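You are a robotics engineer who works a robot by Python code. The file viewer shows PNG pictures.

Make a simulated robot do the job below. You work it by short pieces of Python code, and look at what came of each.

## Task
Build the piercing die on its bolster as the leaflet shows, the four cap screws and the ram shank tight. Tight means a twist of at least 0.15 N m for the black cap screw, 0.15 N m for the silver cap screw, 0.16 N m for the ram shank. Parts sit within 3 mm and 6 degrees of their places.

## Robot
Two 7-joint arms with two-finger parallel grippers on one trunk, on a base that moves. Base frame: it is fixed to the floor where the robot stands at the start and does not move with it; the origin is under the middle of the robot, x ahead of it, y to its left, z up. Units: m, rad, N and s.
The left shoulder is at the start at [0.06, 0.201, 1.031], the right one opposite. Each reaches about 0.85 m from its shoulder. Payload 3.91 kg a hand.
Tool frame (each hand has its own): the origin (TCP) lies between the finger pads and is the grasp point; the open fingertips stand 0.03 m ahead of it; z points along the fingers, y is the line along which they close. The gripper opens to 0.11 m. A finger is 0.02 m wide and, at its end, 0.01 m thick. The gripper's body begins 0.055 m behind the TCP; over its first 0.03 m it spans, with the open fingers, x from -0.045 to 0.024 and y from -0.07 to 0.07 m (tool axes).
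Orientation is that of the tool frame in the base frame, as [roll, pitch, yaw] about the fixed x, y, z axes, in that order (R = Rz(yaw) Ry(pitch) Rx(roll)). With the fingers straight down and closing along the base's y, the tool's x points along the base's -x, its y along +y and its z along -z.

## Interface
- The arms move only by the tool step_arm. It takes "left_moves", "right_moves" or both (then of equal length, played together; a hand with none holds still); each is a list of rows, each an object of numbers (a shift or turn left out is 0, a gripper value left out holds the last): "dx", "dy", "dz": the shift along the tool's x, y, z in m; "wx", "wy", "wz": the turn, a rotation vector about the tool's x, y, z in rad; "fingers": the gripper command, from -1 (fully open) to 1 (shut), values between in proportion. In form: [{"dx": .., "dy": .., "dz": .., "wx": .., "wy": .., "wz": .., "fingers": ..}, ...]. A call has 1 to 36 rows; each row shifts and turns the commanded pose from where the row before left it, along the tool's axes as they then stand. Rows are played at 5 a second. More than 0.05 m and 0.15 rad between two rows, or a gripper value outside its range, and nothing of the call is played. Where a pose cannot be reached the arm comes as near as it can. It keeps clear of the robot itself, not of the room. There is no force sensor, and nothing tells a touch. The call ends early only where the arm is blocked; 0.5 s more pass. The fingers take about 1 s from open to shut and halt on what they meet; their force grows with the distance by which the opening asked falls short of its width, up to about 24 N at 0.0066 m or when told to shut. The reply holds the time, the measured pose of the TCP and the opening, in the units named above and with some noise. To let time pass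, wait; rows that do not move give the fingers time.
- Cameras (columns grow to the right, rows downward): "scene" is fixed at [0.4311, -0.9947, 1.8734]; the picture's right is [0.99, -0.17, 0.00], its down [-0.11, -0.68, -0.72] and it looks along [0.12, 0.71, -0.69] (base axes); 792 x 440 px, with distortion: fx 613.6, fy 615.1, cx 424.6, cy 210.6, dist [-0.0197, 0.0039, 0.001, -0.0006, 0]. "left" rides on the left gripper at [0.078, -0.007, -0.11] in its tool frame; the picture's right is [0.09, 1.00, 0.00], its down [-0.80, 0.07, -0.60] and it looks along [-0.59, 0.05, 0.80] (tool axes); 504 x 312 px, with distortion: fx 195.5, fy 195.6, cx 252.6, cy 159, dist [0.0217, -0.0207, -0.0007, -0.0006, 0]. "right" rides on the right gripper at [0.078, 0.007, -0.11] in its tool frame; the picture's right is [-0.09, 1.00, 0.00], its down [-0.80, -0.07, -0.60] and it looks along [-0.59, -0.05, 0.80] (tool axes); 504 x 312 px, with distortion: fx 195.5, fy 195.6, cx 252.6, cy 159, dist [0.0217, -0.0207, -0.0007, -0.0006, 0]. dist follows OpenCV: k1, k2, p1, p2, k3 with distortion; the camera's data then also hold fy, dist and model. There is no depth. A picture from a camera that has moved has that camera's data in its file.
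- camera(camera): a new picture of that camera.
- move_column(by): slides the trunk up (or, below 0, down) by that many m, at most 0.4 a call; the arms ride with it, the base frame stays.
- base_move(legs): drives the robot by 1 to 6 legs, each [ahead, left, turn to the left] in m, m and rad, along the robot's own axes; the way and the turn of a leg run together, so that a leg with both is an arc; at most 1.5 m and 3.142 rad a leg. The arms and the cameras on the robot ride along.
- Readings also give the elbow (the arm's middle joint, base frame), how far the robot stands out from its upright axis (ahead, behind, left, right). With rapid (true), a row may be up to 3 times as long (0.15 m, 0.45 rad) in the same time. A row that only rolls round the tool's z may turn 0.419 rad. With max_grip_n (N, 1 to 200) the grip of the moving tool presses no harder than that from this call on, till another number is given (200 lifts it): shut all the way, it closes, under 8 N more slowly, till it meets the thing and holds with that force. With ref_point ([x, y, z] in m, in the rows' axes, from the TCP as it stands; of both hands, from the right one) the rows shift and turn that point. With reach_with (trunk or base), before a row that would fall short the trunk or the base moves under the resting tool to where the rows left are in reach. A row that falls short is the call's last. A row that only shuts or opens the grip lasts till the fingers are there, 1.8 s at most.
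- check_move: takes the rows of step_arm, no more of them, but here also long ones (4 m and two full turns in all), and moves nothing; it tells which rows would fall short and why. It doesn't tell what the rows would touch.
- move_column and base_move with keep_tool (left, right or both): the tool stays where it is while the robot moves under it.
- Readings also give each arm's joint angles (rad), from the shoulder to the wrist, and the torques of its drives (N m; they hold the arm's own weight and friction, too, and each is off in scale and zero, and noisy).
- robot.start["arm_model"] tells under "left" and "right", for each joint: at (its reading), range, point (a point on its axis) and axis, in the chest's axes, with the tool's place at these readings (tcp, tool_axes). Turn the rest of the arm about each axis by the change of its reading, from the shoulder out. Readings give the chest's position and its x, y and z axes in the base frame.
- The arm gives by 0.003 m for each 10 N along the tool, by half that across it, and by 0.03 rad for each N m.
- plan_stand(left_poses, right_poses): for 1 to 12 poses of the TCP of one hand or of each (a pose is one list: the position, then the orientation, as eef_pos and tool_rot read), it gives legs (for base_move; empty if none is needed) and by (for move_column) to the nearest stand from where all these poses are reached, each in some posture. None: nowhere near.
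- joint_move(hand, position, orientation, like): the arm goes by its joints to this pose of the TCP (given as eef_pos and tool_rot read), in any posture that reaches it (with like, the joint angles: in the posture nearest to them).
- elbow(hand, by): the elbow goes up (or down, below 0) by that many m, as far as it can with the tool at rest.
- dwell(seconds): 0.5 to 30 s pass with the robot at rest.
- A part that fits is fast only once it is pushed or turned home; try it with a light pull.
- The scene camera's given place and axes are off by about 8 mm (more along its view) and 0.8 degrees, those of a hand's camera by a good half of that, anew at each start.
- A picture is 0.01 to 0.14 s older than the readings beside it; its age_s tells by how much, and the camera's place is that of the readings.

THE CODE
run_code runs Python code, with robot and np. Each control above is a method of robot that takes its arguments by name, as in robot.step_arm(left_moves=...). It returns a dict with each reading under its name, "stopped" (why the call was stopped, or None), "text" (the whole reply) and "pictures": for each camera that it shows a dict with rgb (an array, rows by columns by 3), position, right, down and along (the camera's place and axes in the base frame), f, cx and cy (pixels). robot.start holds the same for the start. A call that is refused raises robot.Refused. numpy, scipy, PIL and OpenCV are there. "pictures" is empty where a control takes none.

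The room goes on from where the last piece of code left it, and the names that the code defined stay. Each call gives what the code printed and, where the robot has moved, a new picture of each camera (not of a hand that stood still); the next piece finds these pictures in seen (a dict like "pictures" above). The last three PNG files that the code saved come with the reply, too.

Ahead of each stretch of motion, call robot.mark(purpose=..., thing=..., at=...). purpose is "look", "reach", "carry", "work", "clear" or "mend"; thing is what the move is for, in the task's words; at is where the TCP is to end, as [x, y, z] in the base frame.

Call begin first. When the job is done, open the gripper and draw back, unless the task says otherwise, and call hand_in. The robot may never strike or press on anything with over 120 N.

Request:
begin()

```text
The code runs in /workdir/runs/start0.
time_s: 0.0
left_eef_pos: [0.4219, 0.3903, 1.0893]
left_tool_rot: [3.141, -0.003, 3.141]
left_opening: 0.1098
left_joint angles: [0.187, 0.176, -0.056, 1.456, -0.333, 1.431, -0.206]
left_joint torques: [-3.53, -11.83, 2.27, -9.22, 0.01, 0.01, -0.07]
left_elbow: [0.1178, 0.3288, 1.3384]
right_eef_pos: [0.377, -0.0057, 1.138]
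right_tool_rot: [-3.141, -0.001, 3.139]
right_opening: 0.1099
right_joint angles: [-0.799, 0.387, -0.079, 1.459, -0.23, 1.532, 0.761]
right_joint torques: [-2.41, -12.05, 0.51, -5.65, -0.1, -0.06, 0.06]
right_elbow: [0.1522, -0.222, 1.3531]
trunk travel left (down, up): [-0.475, 0.115]
robot x, y, heading: [0.0022, -0.0015, -0.003]
stands out: [0.468, 0.287, 0.46, 0.298]
chest position: [0.0017, 0.0007, 1.0314]
chest axes: [[1.0, 0.0, -0.0015], [0.0, 1.0, -0.0008], [0.0015, 0.0008, 1.0]]
at 0 s; pictures: scene, right, left
```

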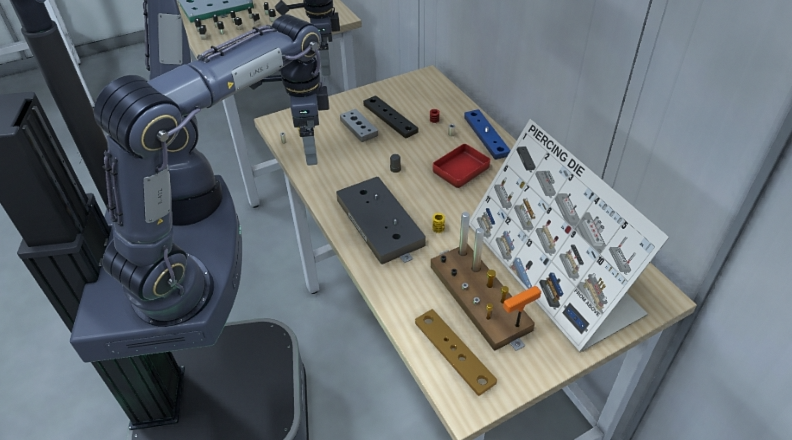

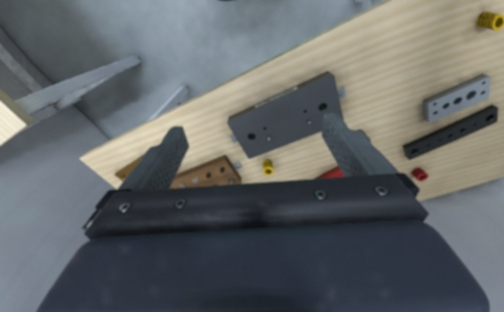

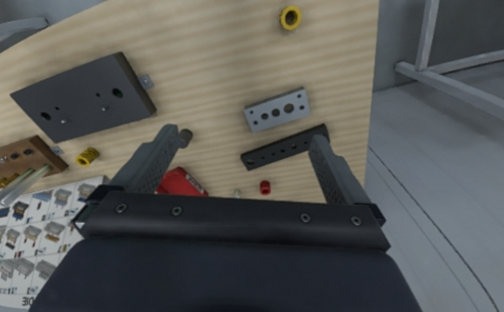

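```python
import cv2, numpy as np
from PIL import Image
st=robot.start
print(st.keys())
for k,p in st['pictures'].items():
    print(k,{a:b for a,b in p.items() if a!='rgb'})
print(st['arm_model'])
def save(img,name,crop=None,s=3):
    if crop: img=img[crop[1]:crop[3],crop[0]:crop[2]]
    im=cv2.resize(img,None,fx=s,fy=s,interpolation=cv2.INTER_CUBIC)
    Image.fromarray(im).save(name)
sc=st['pictures']['scene']['rgb']
save(sc,'a.png',(460,110,680,360),5)
save(sc,'b.png',(250,60,530,260),5)
save(sc,'c.png',(380,190,580,410),5)
```

```text
dict_keys(['stopped', 'text', 'time_s', 'left_eef_pos', 'left_tool_rot', 'left_opening', 'left_joint angles', 'left_joint torques', 'left_elbow', 'right_eef_pos', 'right_tool_rot', 'right_opening', 'right_joint angles', 'right_joint torques', 'right_elbow', 'trunk travel left (down, up)', 'robot x, y, heading', 'stands out', 'chest position', 'chest axes', 'pictures', 'arm_model'])
scene {'position': array([ 0.4311, -0.9947,  1.8734]), 'right': array([ 0.9862, -0.1654,  0.    ]), 'down': array([-0.1148, -0.6847, -0.7197]), 'along': array([ 0.119 ,  0.7098, -0.6943]), 'f': 613.6, 'cx': 424.6, 'cy': 210.6, 'fy': 615.1, 'dist': array([-0.0197,  0.0039,  0.001 , -0.0006,  0.    ]), 'model': 'radial', 'age_s': 0.063}
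right {'position': array([2.9870e-01, 1.0000e-04, 1.2494e+00]), 'right': array([9.020e-02, 9.959e-01, 3.000e-04]), 'down': array([ 0.8005, -0.0727,  0.5949]), 'along': array([ 0.5924, -0.0535, -0.8038]), 'f': 195.5, 'cx': 252.6, 'cy': 159.0, 'fy': 195.6, 'dist': array([ 0.0217, -0.0207, -0.0007, -0.0006,  0.    ]), 'model': 'radial', 'age_s': 0.036}
left {'position': array([0.3446, 0.383 , 1.2011]), 'right': array([-8.630e-02,  9.962e-01,  3.000e-04]), 'down': array([0.8008, 0.0693, 0.5951]), 'along': array([ 0.5928,  0.0517, -0.8037]), 'f': 195.5, 'cx': 252.6, 'cy': 159.0, 'fy': 195.6, 'dist': array([ 0.0217, -0.0207, -0.0007, -0.0006,  0.    ]), 'model': 'radial', 'age_s': 0.034}
{'left': {'at': [0.18588, 0.17645, -0.05498, 1.4563, -0.33318, 1.43047, -0.20577], 'range': [[-2.25147, 2.25147], [-1.46608, 2.05949], [-2.56563, 2.56563], [0.03491, 2.6529], [-2.86234, 2.86234], [-2.00713, 2.00713], [-3.00197, 3.00197]], 'point': [[0.0587, 0.1455, -0.1508], [0.0585, 0.2006, 0.0005], [0.0758, 0.2378, 0.0932], [0.1163, 0.3247, 0.3095], [0.2131, 0.3449, 0.2957], [0.4188, 0.3879, 0.2665], [0.419, 0.388, 0.1965]], 'axis': [[-0.0014, 0.3421, 0.9397], [-0.1844, 0.9235, -0.3365], [-0.1711, -0.3673, -0.9142], [-0.2373, 0.916, -0.3236], [-0.9696, -0.2025, 0.1378], [-0.2044, 0.9789, 0.0004], [-0.0019, -0.0008, 1.0]], 'slides': [False, False, False, False, False, False, False], 'tcp': [0.4192, 0.3881, 0.0615], 'tool_axes': [[-1.0, 0.0, -0.0019], [-0.0001, 1.0, 0.0008], [0.0019, 0.0008, -1.0]]}, 'right': {'at': [-0.80023, 0.38834, -0.07941, 1.45979, -0.23056, 1.53153, 0.76131], 'range': [[-2.25147, 2.25147], [-1.46608, 2.05949], [-2.56563, 2.56563], [0.03491, 2.6529], [-2.86234, 2.86234], [-2.00713, 2.00713], [-3.00197, 3.00197]], 'point': [[0.0587, -0.1469, -0.151], [0.0585, -0.2022, 0.0001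], [0.0851, -0.2086, 0.0978], [0.1472, -0.2235, 0.3256], [0.2195, -0.1548, 0.3219], [0.3732, -0.0088, 0.314], [0.3734, -0.0087, 0.244]], 'axis': [[0.0014, 0.3437, -0.9391], [-0.7178, 0.6542, 0.2383], [0.2624, -0.0629, 0.9629], [-0.6645, 0.7118, 0.2276], [0.7246, 0.6882, -0.0373], [-0.6887, 0.725, -0.0008], [0.002, 0.0007, -1.0]], 'slides': [False, False, False, False, False, False, False], 'tcp': [0.3736, -0.0086, 0.109], 'tool_axes': [[-1.0, 0.0015, -0.002], [0.0015, 1.0, 0.0007], [0.002, 0.0007, -1.0]]}}
at 0 s; pictures: a.png, b.png, c.png
```

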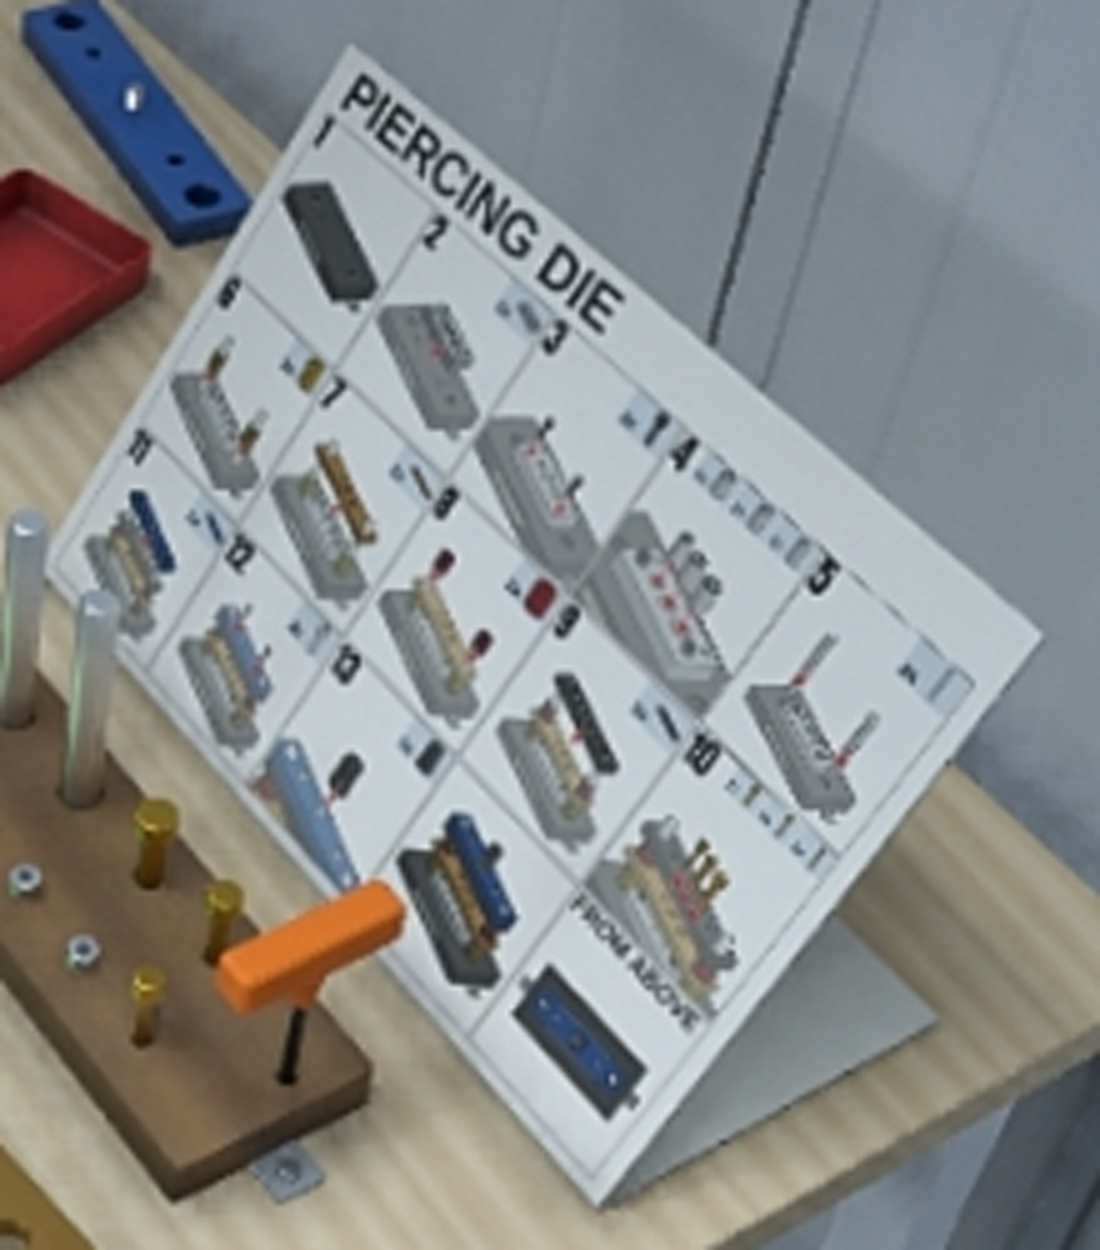

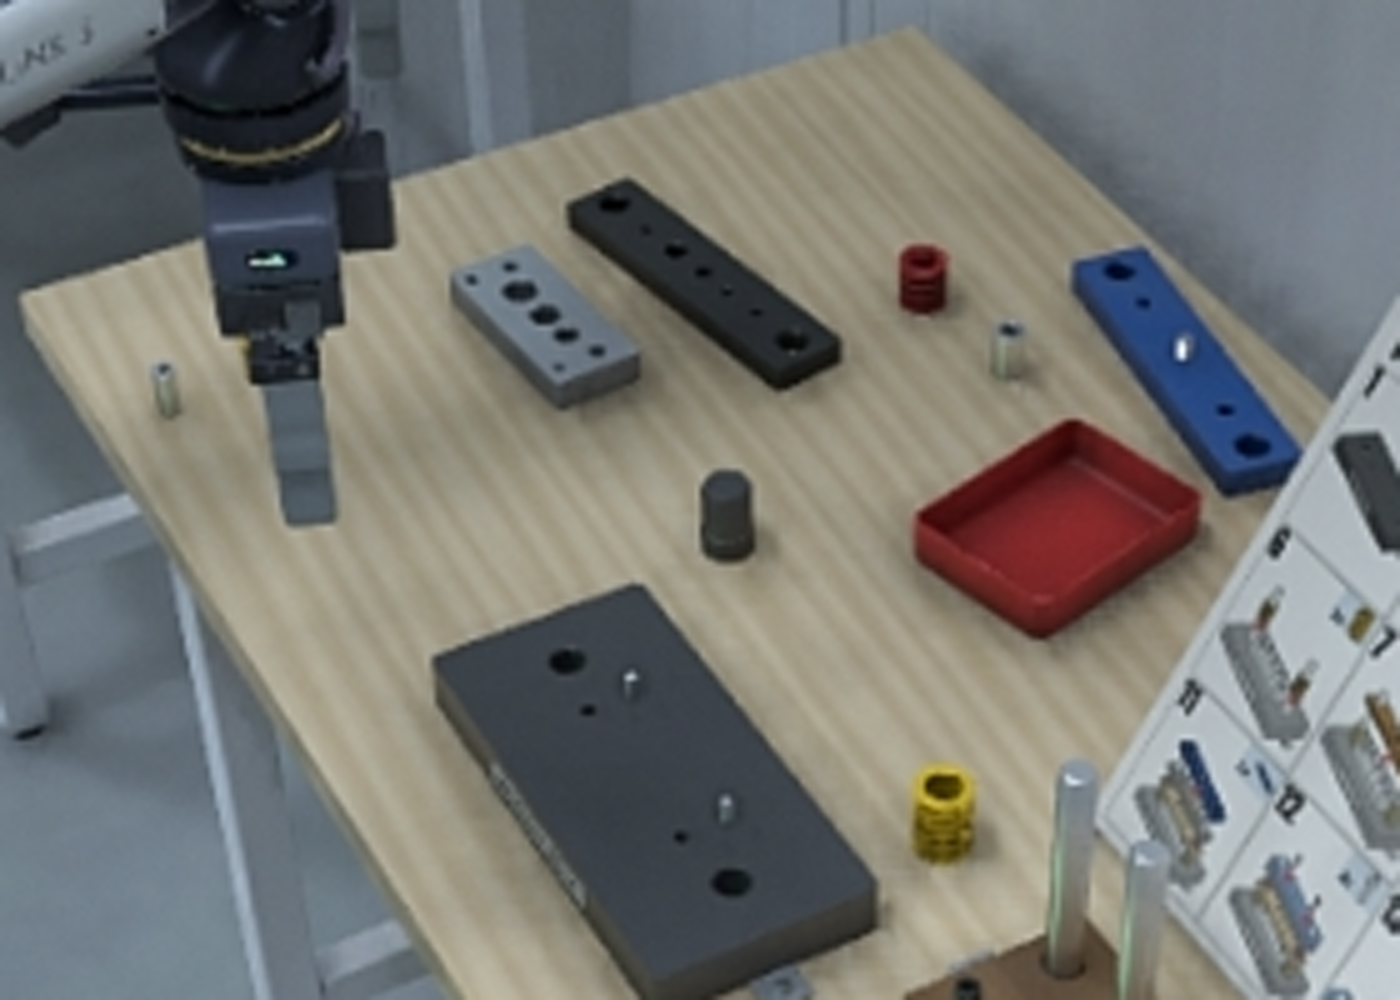

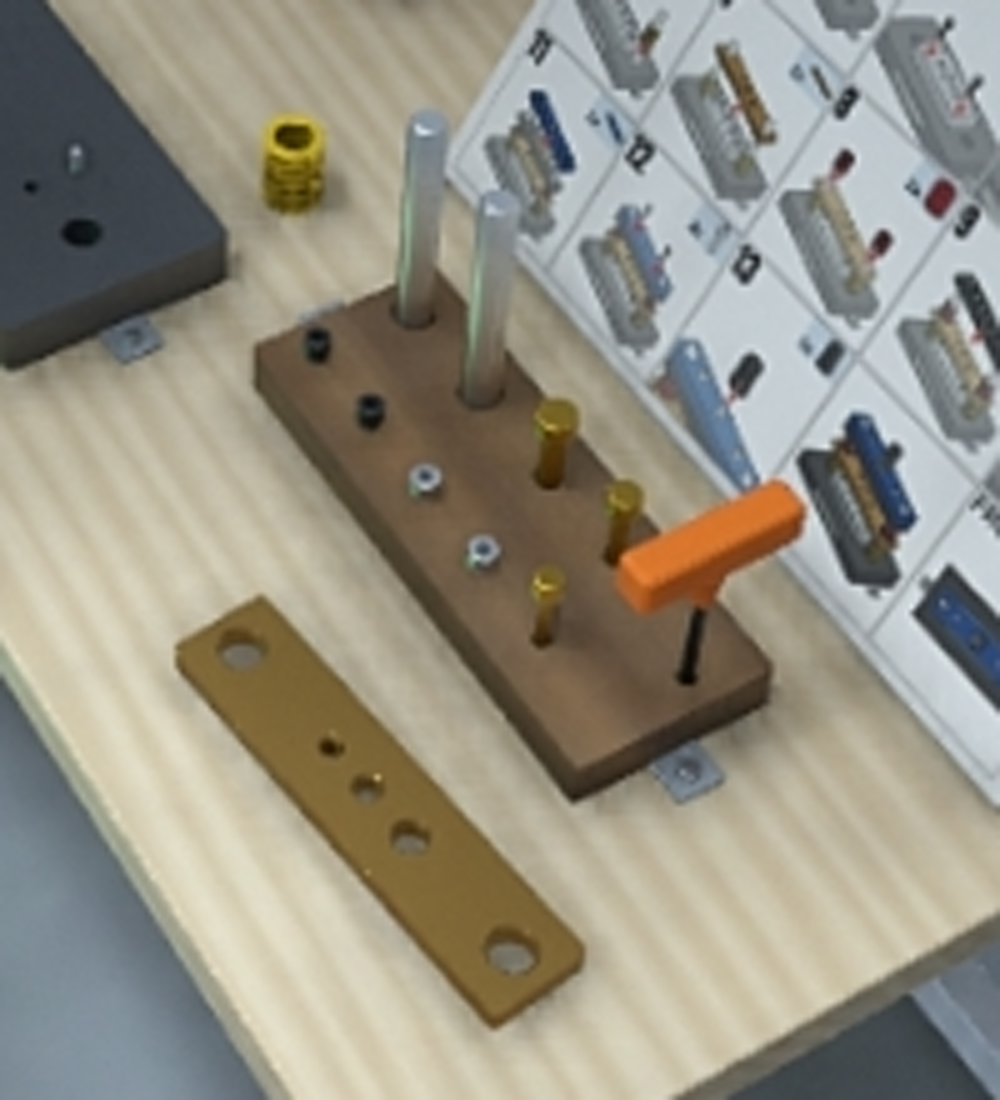

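```python
def grab(cam,n=1):
    ims=[];p=None
    for i in range(n):
        r=robot.camera(camera=cam); p=r['pictures'][cam]; ims.append(p['rgb'].astype(np.float32))
    q=dict(p); q['f32']=np.mean(ims,0); q['rgb']=np.clip(q['f32']+.5,0,255).astype(np.uint8); q['r']=r
    return q
S0=grab('scene',12); L0=grab('left',8); R0=grab('right',8)
src=np.float32([[460+350/5,110+44/5],[460+1042/5,110+635/5],[460+598/5,110+1206/5],[460+40/5,110+565/5]])-0.5
W,H=1600,1130
M=cv2.getPerspectiveTransform(src,np.float32([[0,0],[W,0],[W,H],[0,H]]))
im=cv2.warpPerspective(S0['f32'],M,(W,H),flags=cv2.INTER_LANCZOS4)
im=im+0.8*(im-cv2.GaussianBlur(im,(0,0),7))
Image.fromarray(np.clip(im,0,255).astype(np.uint8)).save('a.png')
save(L0['rgb'],'b.png',None,3); save(R0['rgb'],'c.png',None,3)
print(S0['r']['time_s'])
```

```text
Traceback (most recent call last):
  File "code2", line 16, in <module>
    print(S0['r']['time_s'])
          ~~~~~~~^^^^^^^^^^
KeyError: 'time_s'
at 0 s; pictures: a.png, b.png, c.png
```

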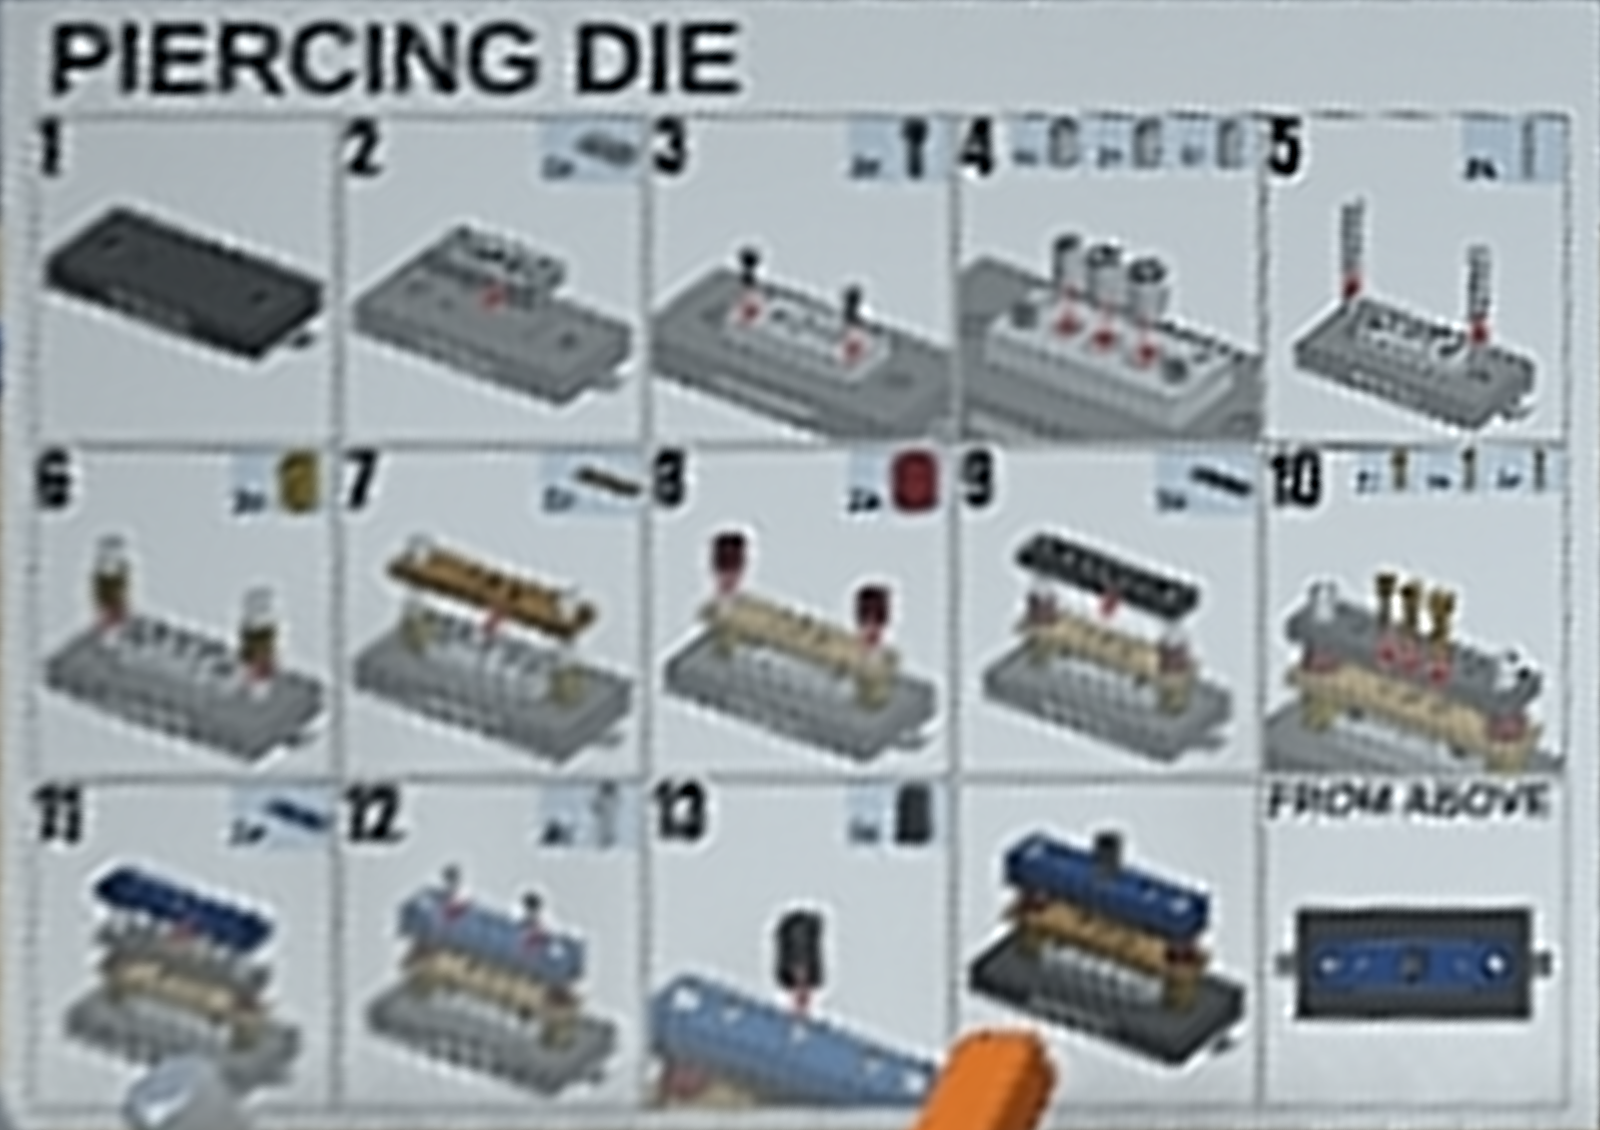

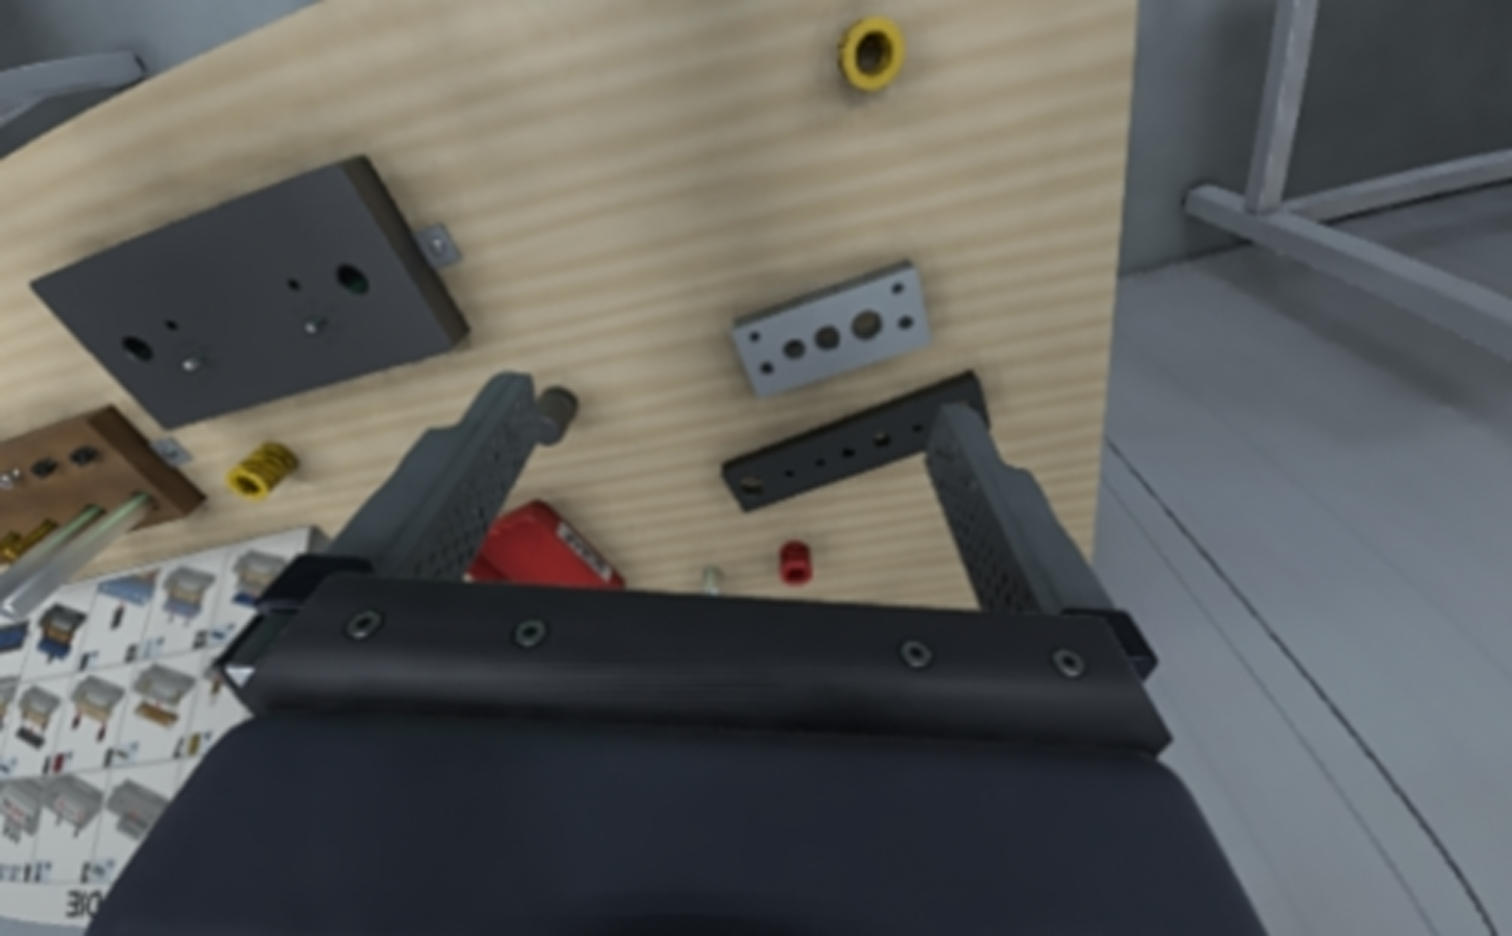

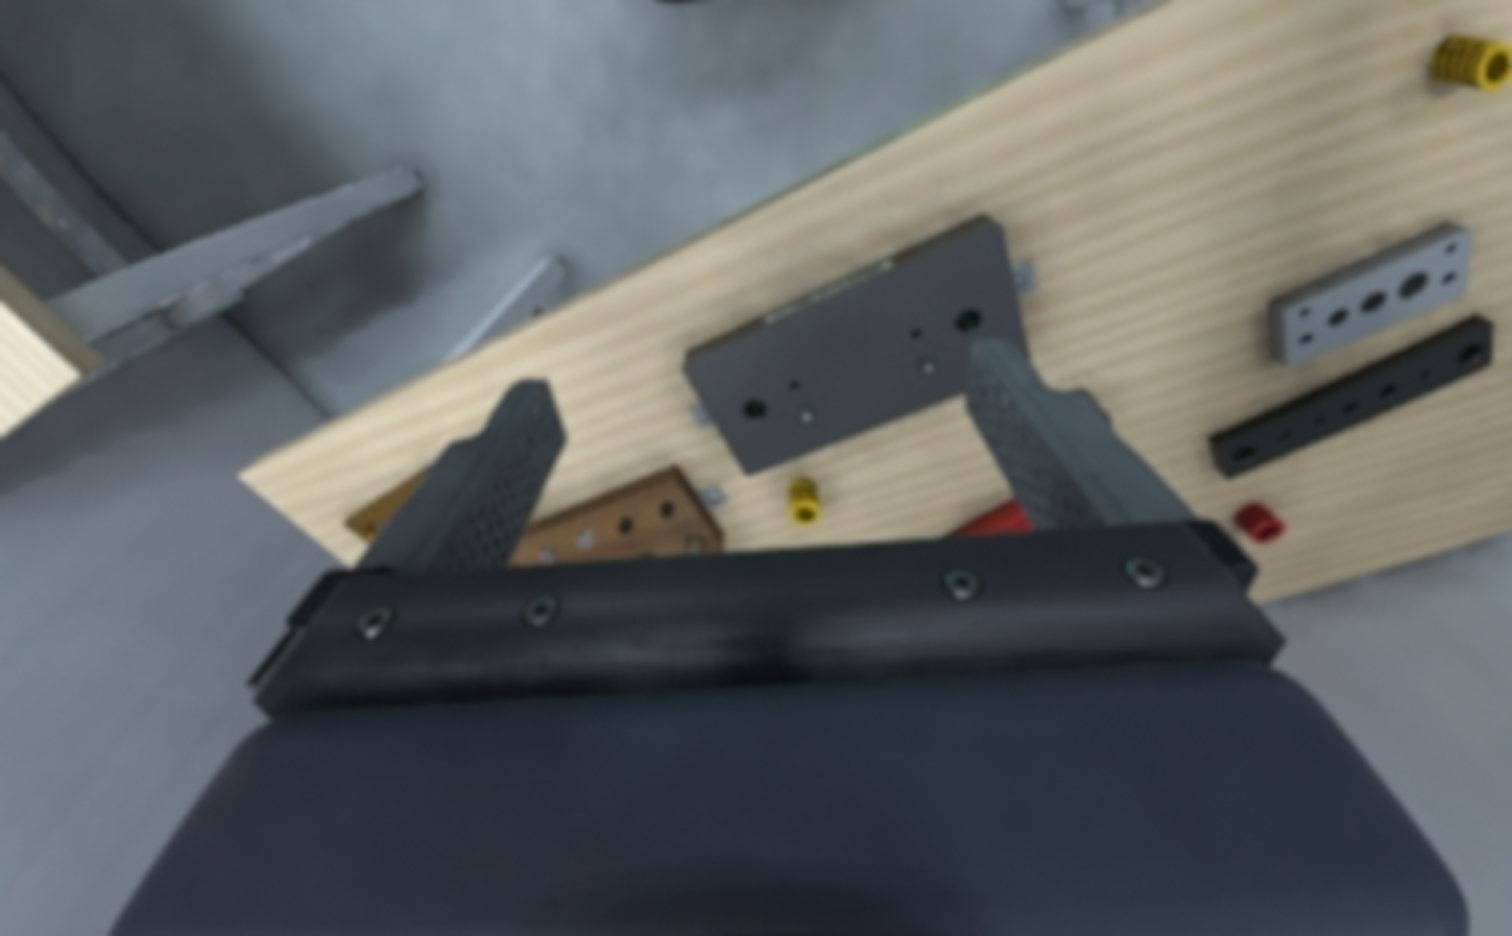

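```python
from scipy.spatial.transform import Rotation as Rot
from scipy.optimize import least_squares
np.set_printoptions(precision=4,suppress=True,linewidth=160)
def Kd(p): return np.array([[p['f'],0,p['cx']],[0,p['fy'],p['cy']],[0,0,1.]]),np.array(p['dist'],float)
def Rc(p):
    R=np.array([p['right'],p['down'],p['along']],float).T
    u,s,vt=np.linalg.svd(R); return u@vt
def ray(p,uv):
    K,d=Kd(p); n=cv2.undistortPointsIter(np.array(uv,float).reshape(-1,1,2),K,d,None,None,(3,50,1e-10)).reshape(-1,2)
    v=np.c_[n,np.ones(len(n))]@Rc(p).T; v/=np.linalg.norm(v,axis=1)[:,None]
    return v if np.ndim(uv)>1 else v[0]
def proj(p,X):
    X=np.array(X,float); K,d=Kd(p); Y=(X.reshape(-1,3)-p['position'])@Rc(p)
    x=Y[:,0]/Y[:,2]; y=Y[:,1]/Y[:,2]; r2=x*x+y*y; k=1+d[0]*r2+d[1]*r2*r2+d[4]*r2**3
    xd=x*k+2*d[2]*x*y+d[3]*(r2+2*x*x); yd=y*k+d[2]*(r2+2*y*y)+2*d[3]*x*y
    o=np.c_[K[0,0]*xd+K[0,2],K[1,1]*yd+K[1,2]]
    return o if X.ndim>1 else o[0]
def onz(p,uv,z):
    v=ray(p,uv); t=(z-p['position'][2])/v[...,2]; return p['position']+v*np.expand_dims(t,-1)
def tri(obs):
    A=np.zeros((3,3));b=np.zeros(3)
    for p,uv in obs:
        v=ray(p,uv);P=np.eye(3)-np.outer(v,v);A+=P;b+=P@p['position']
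    X=np.linalg.solve(A,b)
    return X,[np.round(proj(p,X)-uv,1) for p,uv in obs]
def px(u,v,s=3,o=(0,0)): return np.array([(u+.5)/s-.5+o[0],(v+.5)/s-.5+o[1]])
B=(250,60)
F={'holeL':(px(567,661,5,B),px(352,279),px(968,320)),
'holeR':(px(731,882,5,B),px(137,348),px(755,409)),
'scrL':(px(588,710,5,B),px(294,285),px(915,333)),
'scrR':(px(681,836,5,B),px(172,325),px(795,385)),
'dieBig':(px(519,290,5,B),px(866,325),px(1413,285)),
'dieMid':(px(544,315,5,B),px(827,338),px(1374,301)),
'dieSm':(px(566,334,5,B),px(794,349),px(1338,316)),
'ysp':(px(943,785,5,B),px(247,483),px(806,513)),
'rsp':(px(923,261,5,B),px(796,574),px(1268,528)),
}
for k,(a,b,c) in F.items():
    print(k,*tri([(S0,a),(L0,b),(R0,c)]), tri([(L0,b),(R0,c)])[0])
print(tri([(L0,px(872,54)),(R0,px(1497,66))]))
print(S0['r'].keys())
```

```text
holeL [0.4736 0.1438 0.8433] [array([2.9, 1.5]), array([-4.1, -4.4]), array([4. , 0.6])] [0.4822 0.1403 0.8287]
holeR [ 0.5334 -0.0164  0.841 ] [array([2.5, 1.1]), array([-4.9, -3.3]), array([3.2, 0.5])] [ 0.5444 -0.025   0.8253]
scrL [0.4803 0.1068 0.8431] [array([2.9, 1.5]), array([-4.6, -4.4]), array([4. , 0.7])] [0.4894 0.102  0.8278]
scrR [0.5145 0.0164 0.8416] [array([2.7, 1.1]), array([-4.9, -3.6]), array([3.3, 0.4])] [0.5247 0.0092 0.8266]
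dieBig [0.4753 0.4588 0.8443] [array([2.3, 1.9]), array([-1.6, -3.6]), array([6.4, 0.9])] [0.4859 0.4679 0.8228]
dieMid [0.4868 0.4363 0.8422] [array([2.1, 1.7]), array([-1.5, -3.5]), array([5.7, 1.1])] [0.4966 0.4432 0.8232]
dieSm [0.4969 0.416  0.8415] [array([1.9, 2. ]), array([-1.6, -3.2]), array([5.9, 1.2])] [0.5071 0.422  0.822 ]
ysp [0.6377 0.02   0.8501] [array([1.6, 1.6]), array([-3.6, -1.5]), array([3.2, 0.5])] [0.6511 0.0122 0.8348]
rsp [0.7018 0.4437 0.8467] [array([0.5, 2.4]), array([-0.9, -0.9]), array([4.1, 1.8])] [0.7142 0.4483 0.832 ]
(array([0.3405, 0.4402, 0.8402]), [array([ 0.9, -3.8]), array([-1. ,  2.6])])
dict_keys(['stopped', 'text', 'taken', 'pictures'])
at 0 s; pictures: none, as the robot has not moved
```

```python
save(S0['rgb'],'a.png',(140,0,400,130),6)
save(S0['rgb'],'b.png',None,2)
def ortho(p,z,x0,x1,y0,y1,res=0.001,img=None):
    xs=np.arange(x1,x0,-res); ys=np.arange(y1,y0,-res)
    Y,X=np.meshgrid(ys,xs); P=np.stack([X,Y,np.full_like(X,z)],-1).reshape(-1,3)
    uv=proj(p,P).reshape(X.shape+(2,)).astype(np.float32)
    return cv2.remap(p['rgb'] if img is None else img,uv[...,0],uv[...,1],cv2.INTER_CUBIC)
o=ortho(S0,0.81,0.15,1.2,-0.6,0.75,0.001)
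for x in np.arange(0.2,1.2,0.1):
    r=int((1.2-x)/0.001); cv2.line(o,(0,r),(15,r),(255,0,0),1); cv2.putText(o,'%.1f'%x,(18,r+4),0,0.5,(255,0,0),1)
for y in np.arange(-0.5,0.75,0.1):
    c=int((0.75-y)/0.001); cv2.line(o,(c,0),(c,15),(255,0,0),1); cv2.putText(o,'%.1f'%y,(c-10,30),0,0.5,(255,0,0),1)
Image.fromarray(o).save('c.png')
```

```text
at 0 s; pictures: a.png, b.png, c.png
```

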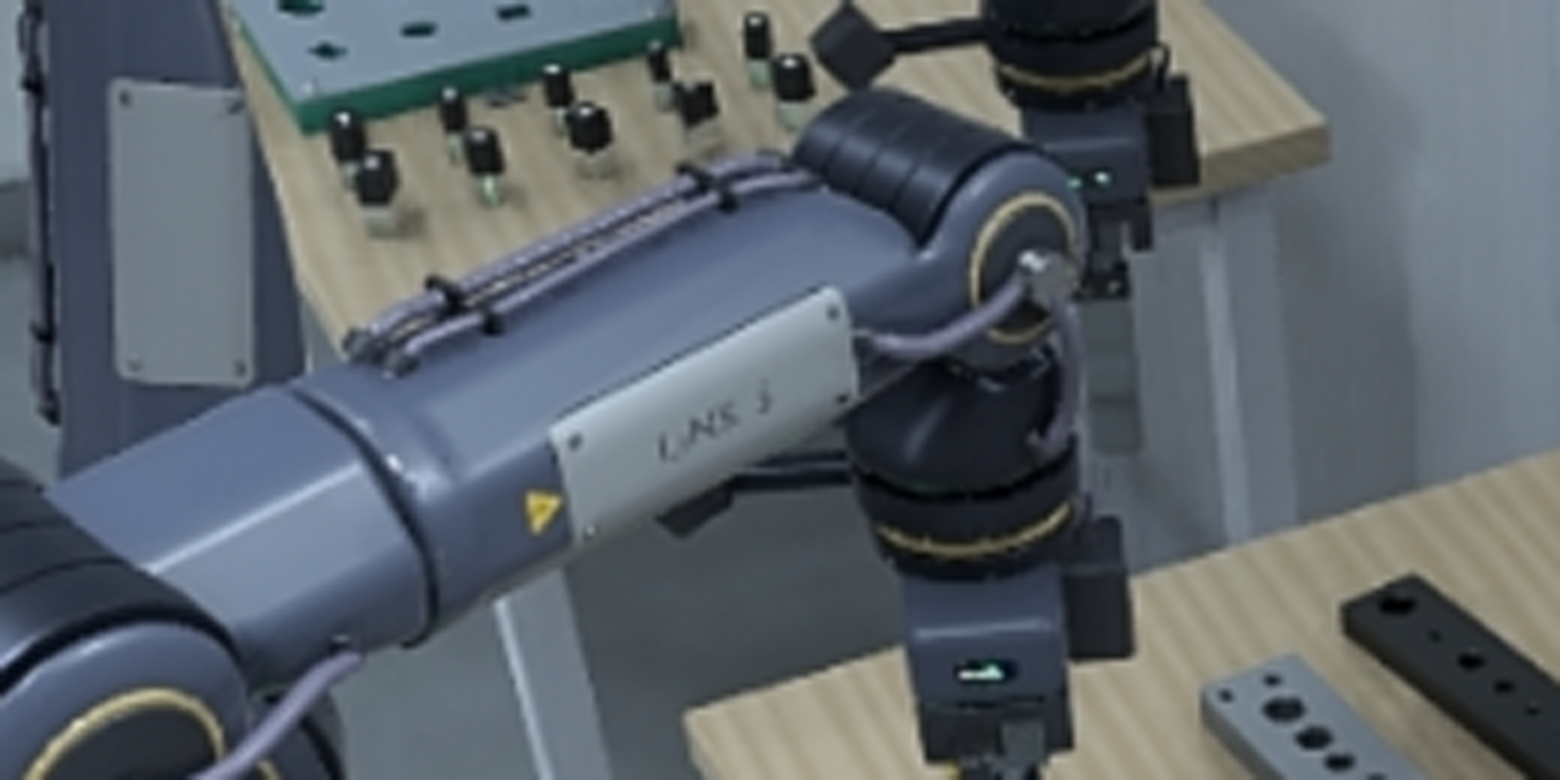

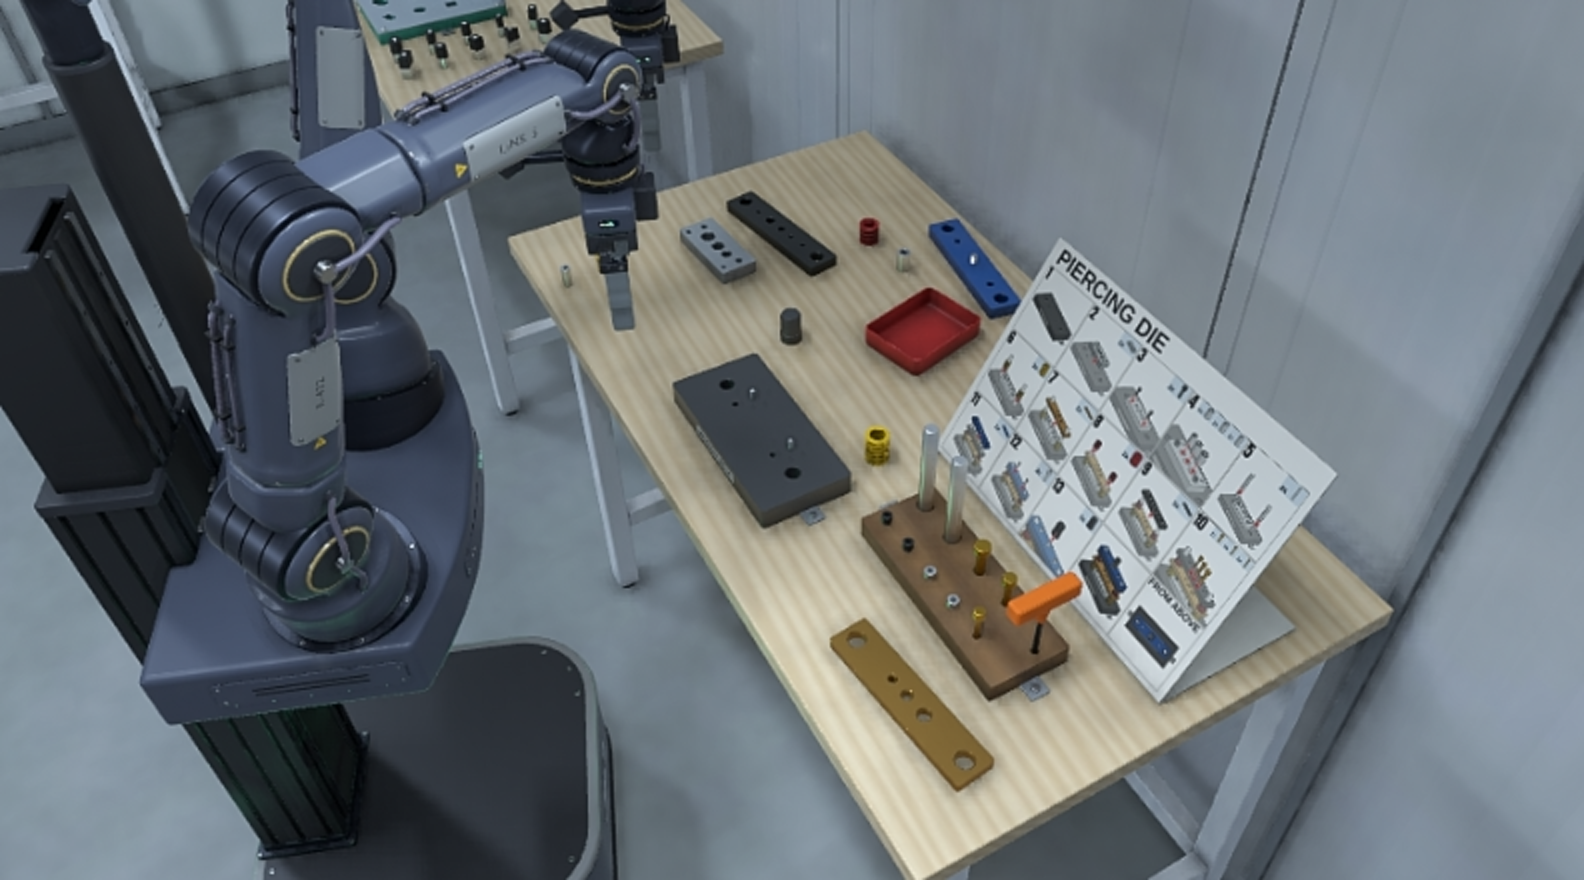

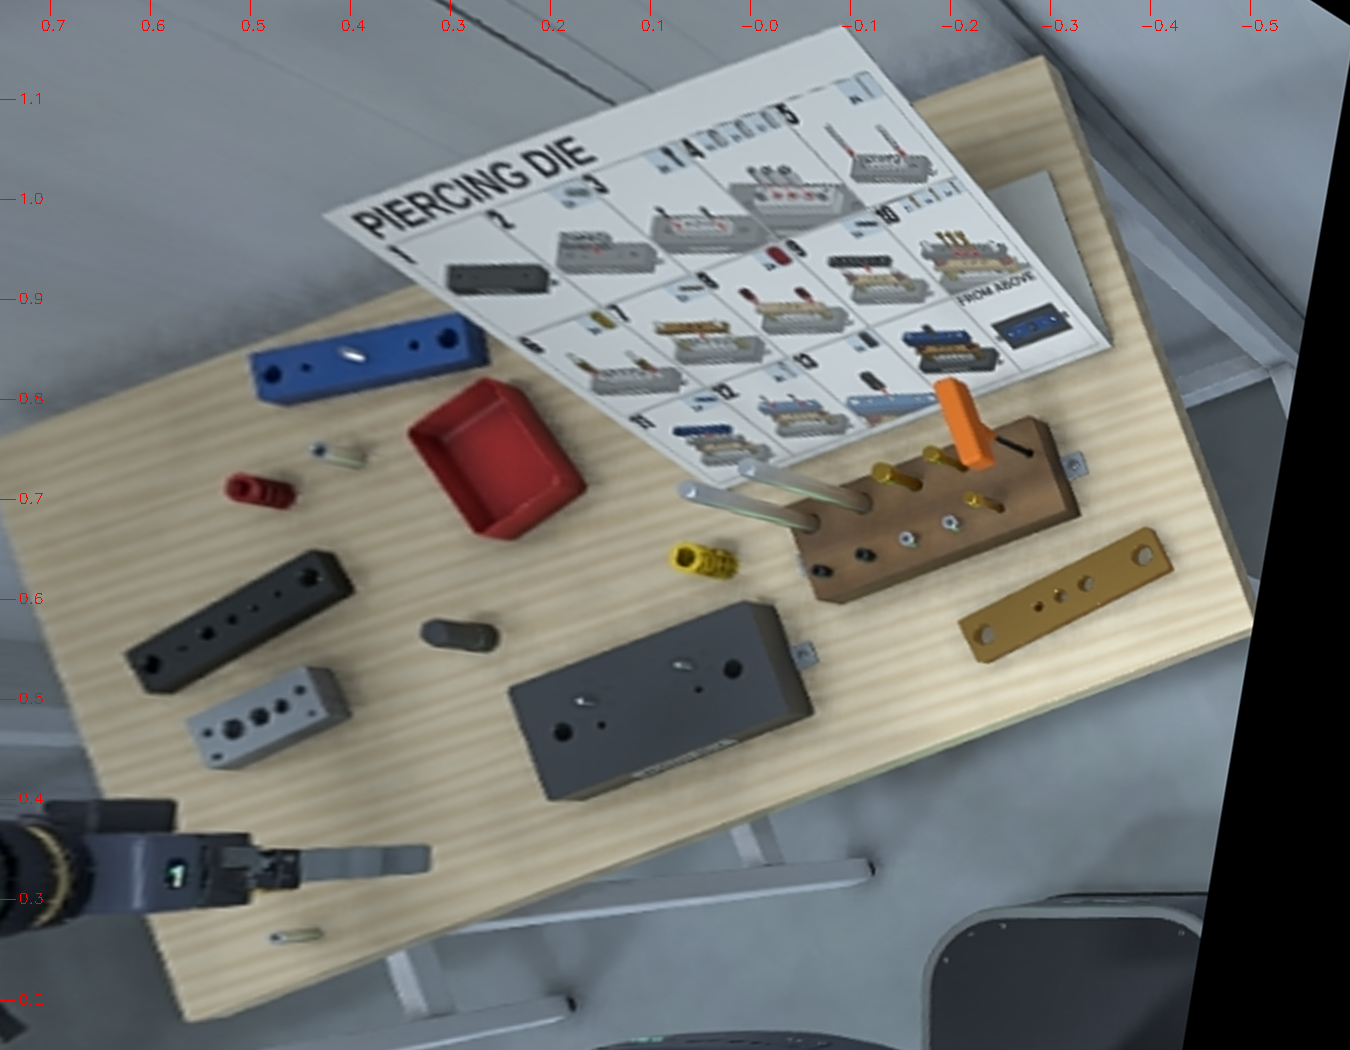

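```python
for cam in ['left','right']:
  for i in range(4):
    r=robot.camera(camera=cam); p=r['pictures'][cam]; print(p['position'],p['right'],p['along'])
print(r['text'], r['taken'])
print([a for a in dir(robot) if not a.startswith('_')])
r=robot.check_move(left_moves=[{'dx':-0.2,'dz':0.25}]); print(r['text'])
yaw=np.pi+0.358
r=robot.plan_stand(left_poses=[[0.84,0.35,0.83,np.pi,0,yaw],[0.505,0.06,1.0,np.pi,0,yaw],[0.27,0.41,0.83,np.pi,0,yaw]],right_poses=[[0.75,-0.29,1.0,np.pi,0,yaw],[0.505,0.06,1.05,np.pi,0,yaw],[0.6,-0.32,0.83,np.pi,0,yaw]])
print(r['text'])
```

```text
[0.3446 0.383  1.2011] [-0.0863  0.9962  0.0003] [ 0.5928  0.0517 -0.8037]
[0.3446 0.383  1.2011] [-0.0863  0.9962  0.0003] [ 0.5928  0.0517 -0.8037]
[0.3446 0.383  1.2011] [-0.0863  0.9962  0.0003] [ 0.5928  0.0517 -0.8037]
[0.3446 0.383  1.2011] [-0.0863  0.9962  0.0003] [ 0.5928  0.0517 -0.8037]
[0.2987 0.0001 1.2494] [0.0902 0.9959 0.0003] [ 0.5924 -0.0535 -0.8038]
[0.2987 0.0001 1.2494] [0.0902 0.9959 0.0003] [ 0.5924 -0.0535 -0.8038]
[0.2987 0.0001 1.2494] [0.0902 0.9959 0.0003] [ 0.5924 -0.0535 -0.8038]
[0.2987 0.0001 1.2494] [0.0902 0.9959 0.0003] [ 0.5924 -0.0535 -0.8038]
taken 
['Refused', 'start']
every row is in reach
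legs: [[0.3, 0.0, 0.0]]
by: 0.1
at 0 s; pictures: scene
```

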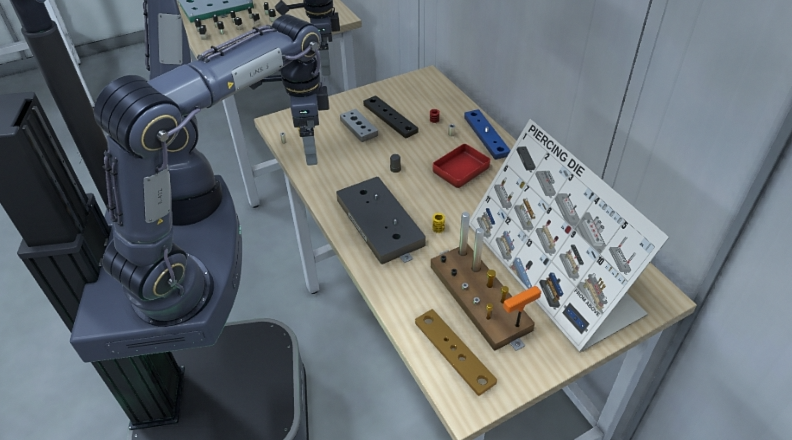

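```python
def zoom(p,crop,s=8,name='a.png',gamma=1.0,grid=10,marks=None):
    img=p['f32'][crop[1]:crop[3],crop[0]:crop[2]]
    im=cv2.resize(img,None,fx=s,fy=s,interpolation=cv2.INTER_CUBIC)
    im=np.clip(255*(np.clip(im,0,255)/255)**gamma,0,255).astype(np.uint8).copy()
    if grid:
        for u in range((crop[0]//grid+1)*grid,crop[2],grid):
            c=int((u-crop[0]+.5)*s); cv2.line(im,(c,0),(c,8),(255,0,0),1); cv2.putText(im,str(u),(c-12,22),0,0.4,(255,0,0),1)
        for v in range((crop[1]//grid+1)*grid,crop[3],grid):
            c=int((v-crop[1]+.5)*s); cv2.line(im,(0,c),(8,c),(255,0,0),1); cv2.putText(im,str(v),(10,c+4),0,0.4,(255,0,0),1)
    if marks is not None:
        for m in marks:
            m=np.array(m,float).reshape(-1,2); q=((m-np.array(crop[:2])+.5)*s-.5)
            if len(m)==1: cv2.drawMarker(im,tuple(int(round(x)) for x in q[0]),(255,0,255),cv2.MARKER_CROSS,10,1)
            else: cv2.polylines(im,[np.round(q*16).astype(np.int32)],False,(0,255,0),1,cv2.LINE_AA,4)
    if name: Image.fromarray(im).save(name)
    return im
def toolR(rpy): return Rot.from_euler('xyz',rpy).as_matrix()
def fingers_pts(op):
    return np.array([[x,sy*(op/2+t),0.03] for sy in(-1,1) for x,t in[(0.01,0),(0.01,0.01),(-0.01,0)]])
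for h,P,n in[('left',L0,'a.png'),('right',R0,'b.png')]:
    R=toolR(st[h+'_tool_rot']); t=np.array(st[h+'_eef_pos'])
    print(R.T@(P['position']-t), R.T@Rc(P))
    uv=proj(P,fingers_pts(0.11)@R.T+t); print(uv)
    zoom(P,(140,95,380,215),6,n,0.7,10,list(uv))
# platform corners
for uv in [(142,683),(170,722),(452,660),(432,690),(440,350),(482,500)]:
    print(uv,[onz(S0,px(*uv,2),z) for z in (0.75,0.8,0.85)])
```

```text
[ 0.0776 -0.0073 -0.1116] [[ 0.087  -0.7989 -0.5952]
 [ 0.9962  0.0701  0.0515]
 [ 0.0005 -0.5974  0.8019]]
[[183.3947 115.0011]
 [170.1207 113.8946]
 [186.4155 137.4552]
 [322.8021 126.2705]
 [335.0131 127.2251]
 [315.7838 147.1463]]
[ 0.0784  0.0055 -0.1113] [[-0.0877 -0.8001 -0.5934]
 [ 0.9962 -0.071  -0.0514]
 [-0.0009 -0.5956  0.8033]]
[[184.676  127.611 ]
 [172.4471 128.5678]
 [191.5381 148.4001]
 [323.919  116.3384]
 [337.1424 115.2351]
 [320.7888 138.6679]]
(142, 683) [array([-0.2014, -0.1206,  0.75  ]), array([-0.1732, -0.1595,  0.8   ]), array([-0.1451, -0.1984,  0.85  ])]
(170, 722) [array([-0.1601, -0.1766,  0.75  ]), array([-0.1338, -0.213 ,  0.8   ]), array([-0.1075, -0.2495,  0.85  ])]
(452, 660) [array([ 0.1301, -0.145 ,  0.75  ]), array([ 0.1435, -0.1828,  0.8   ]), array([ 0.1569, -0.2207,  0.85  ])]
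(432, 690) [array([ 0.1113, -0.1811,  0.75  ]), array([ 0.1255, -0.2174,  0.8   ]), array([ 0.1397, -0.2536,  0.85  ])]
(440, 350) [array([0.0796, 0.3922, 0.75  ]), array([0.0952, 0.3305, 0.8   ]), array([0.1108, 0.2688, 0.85  ])]
(482, 500) [array([0.1516, 0.0919, 0.75  ]), array([0.1641, 0.0435, 0.8   ]), array([ 0.1765, -0.0048,  0.85  ])]
at 0 s; pictures: a.png, b.png
```

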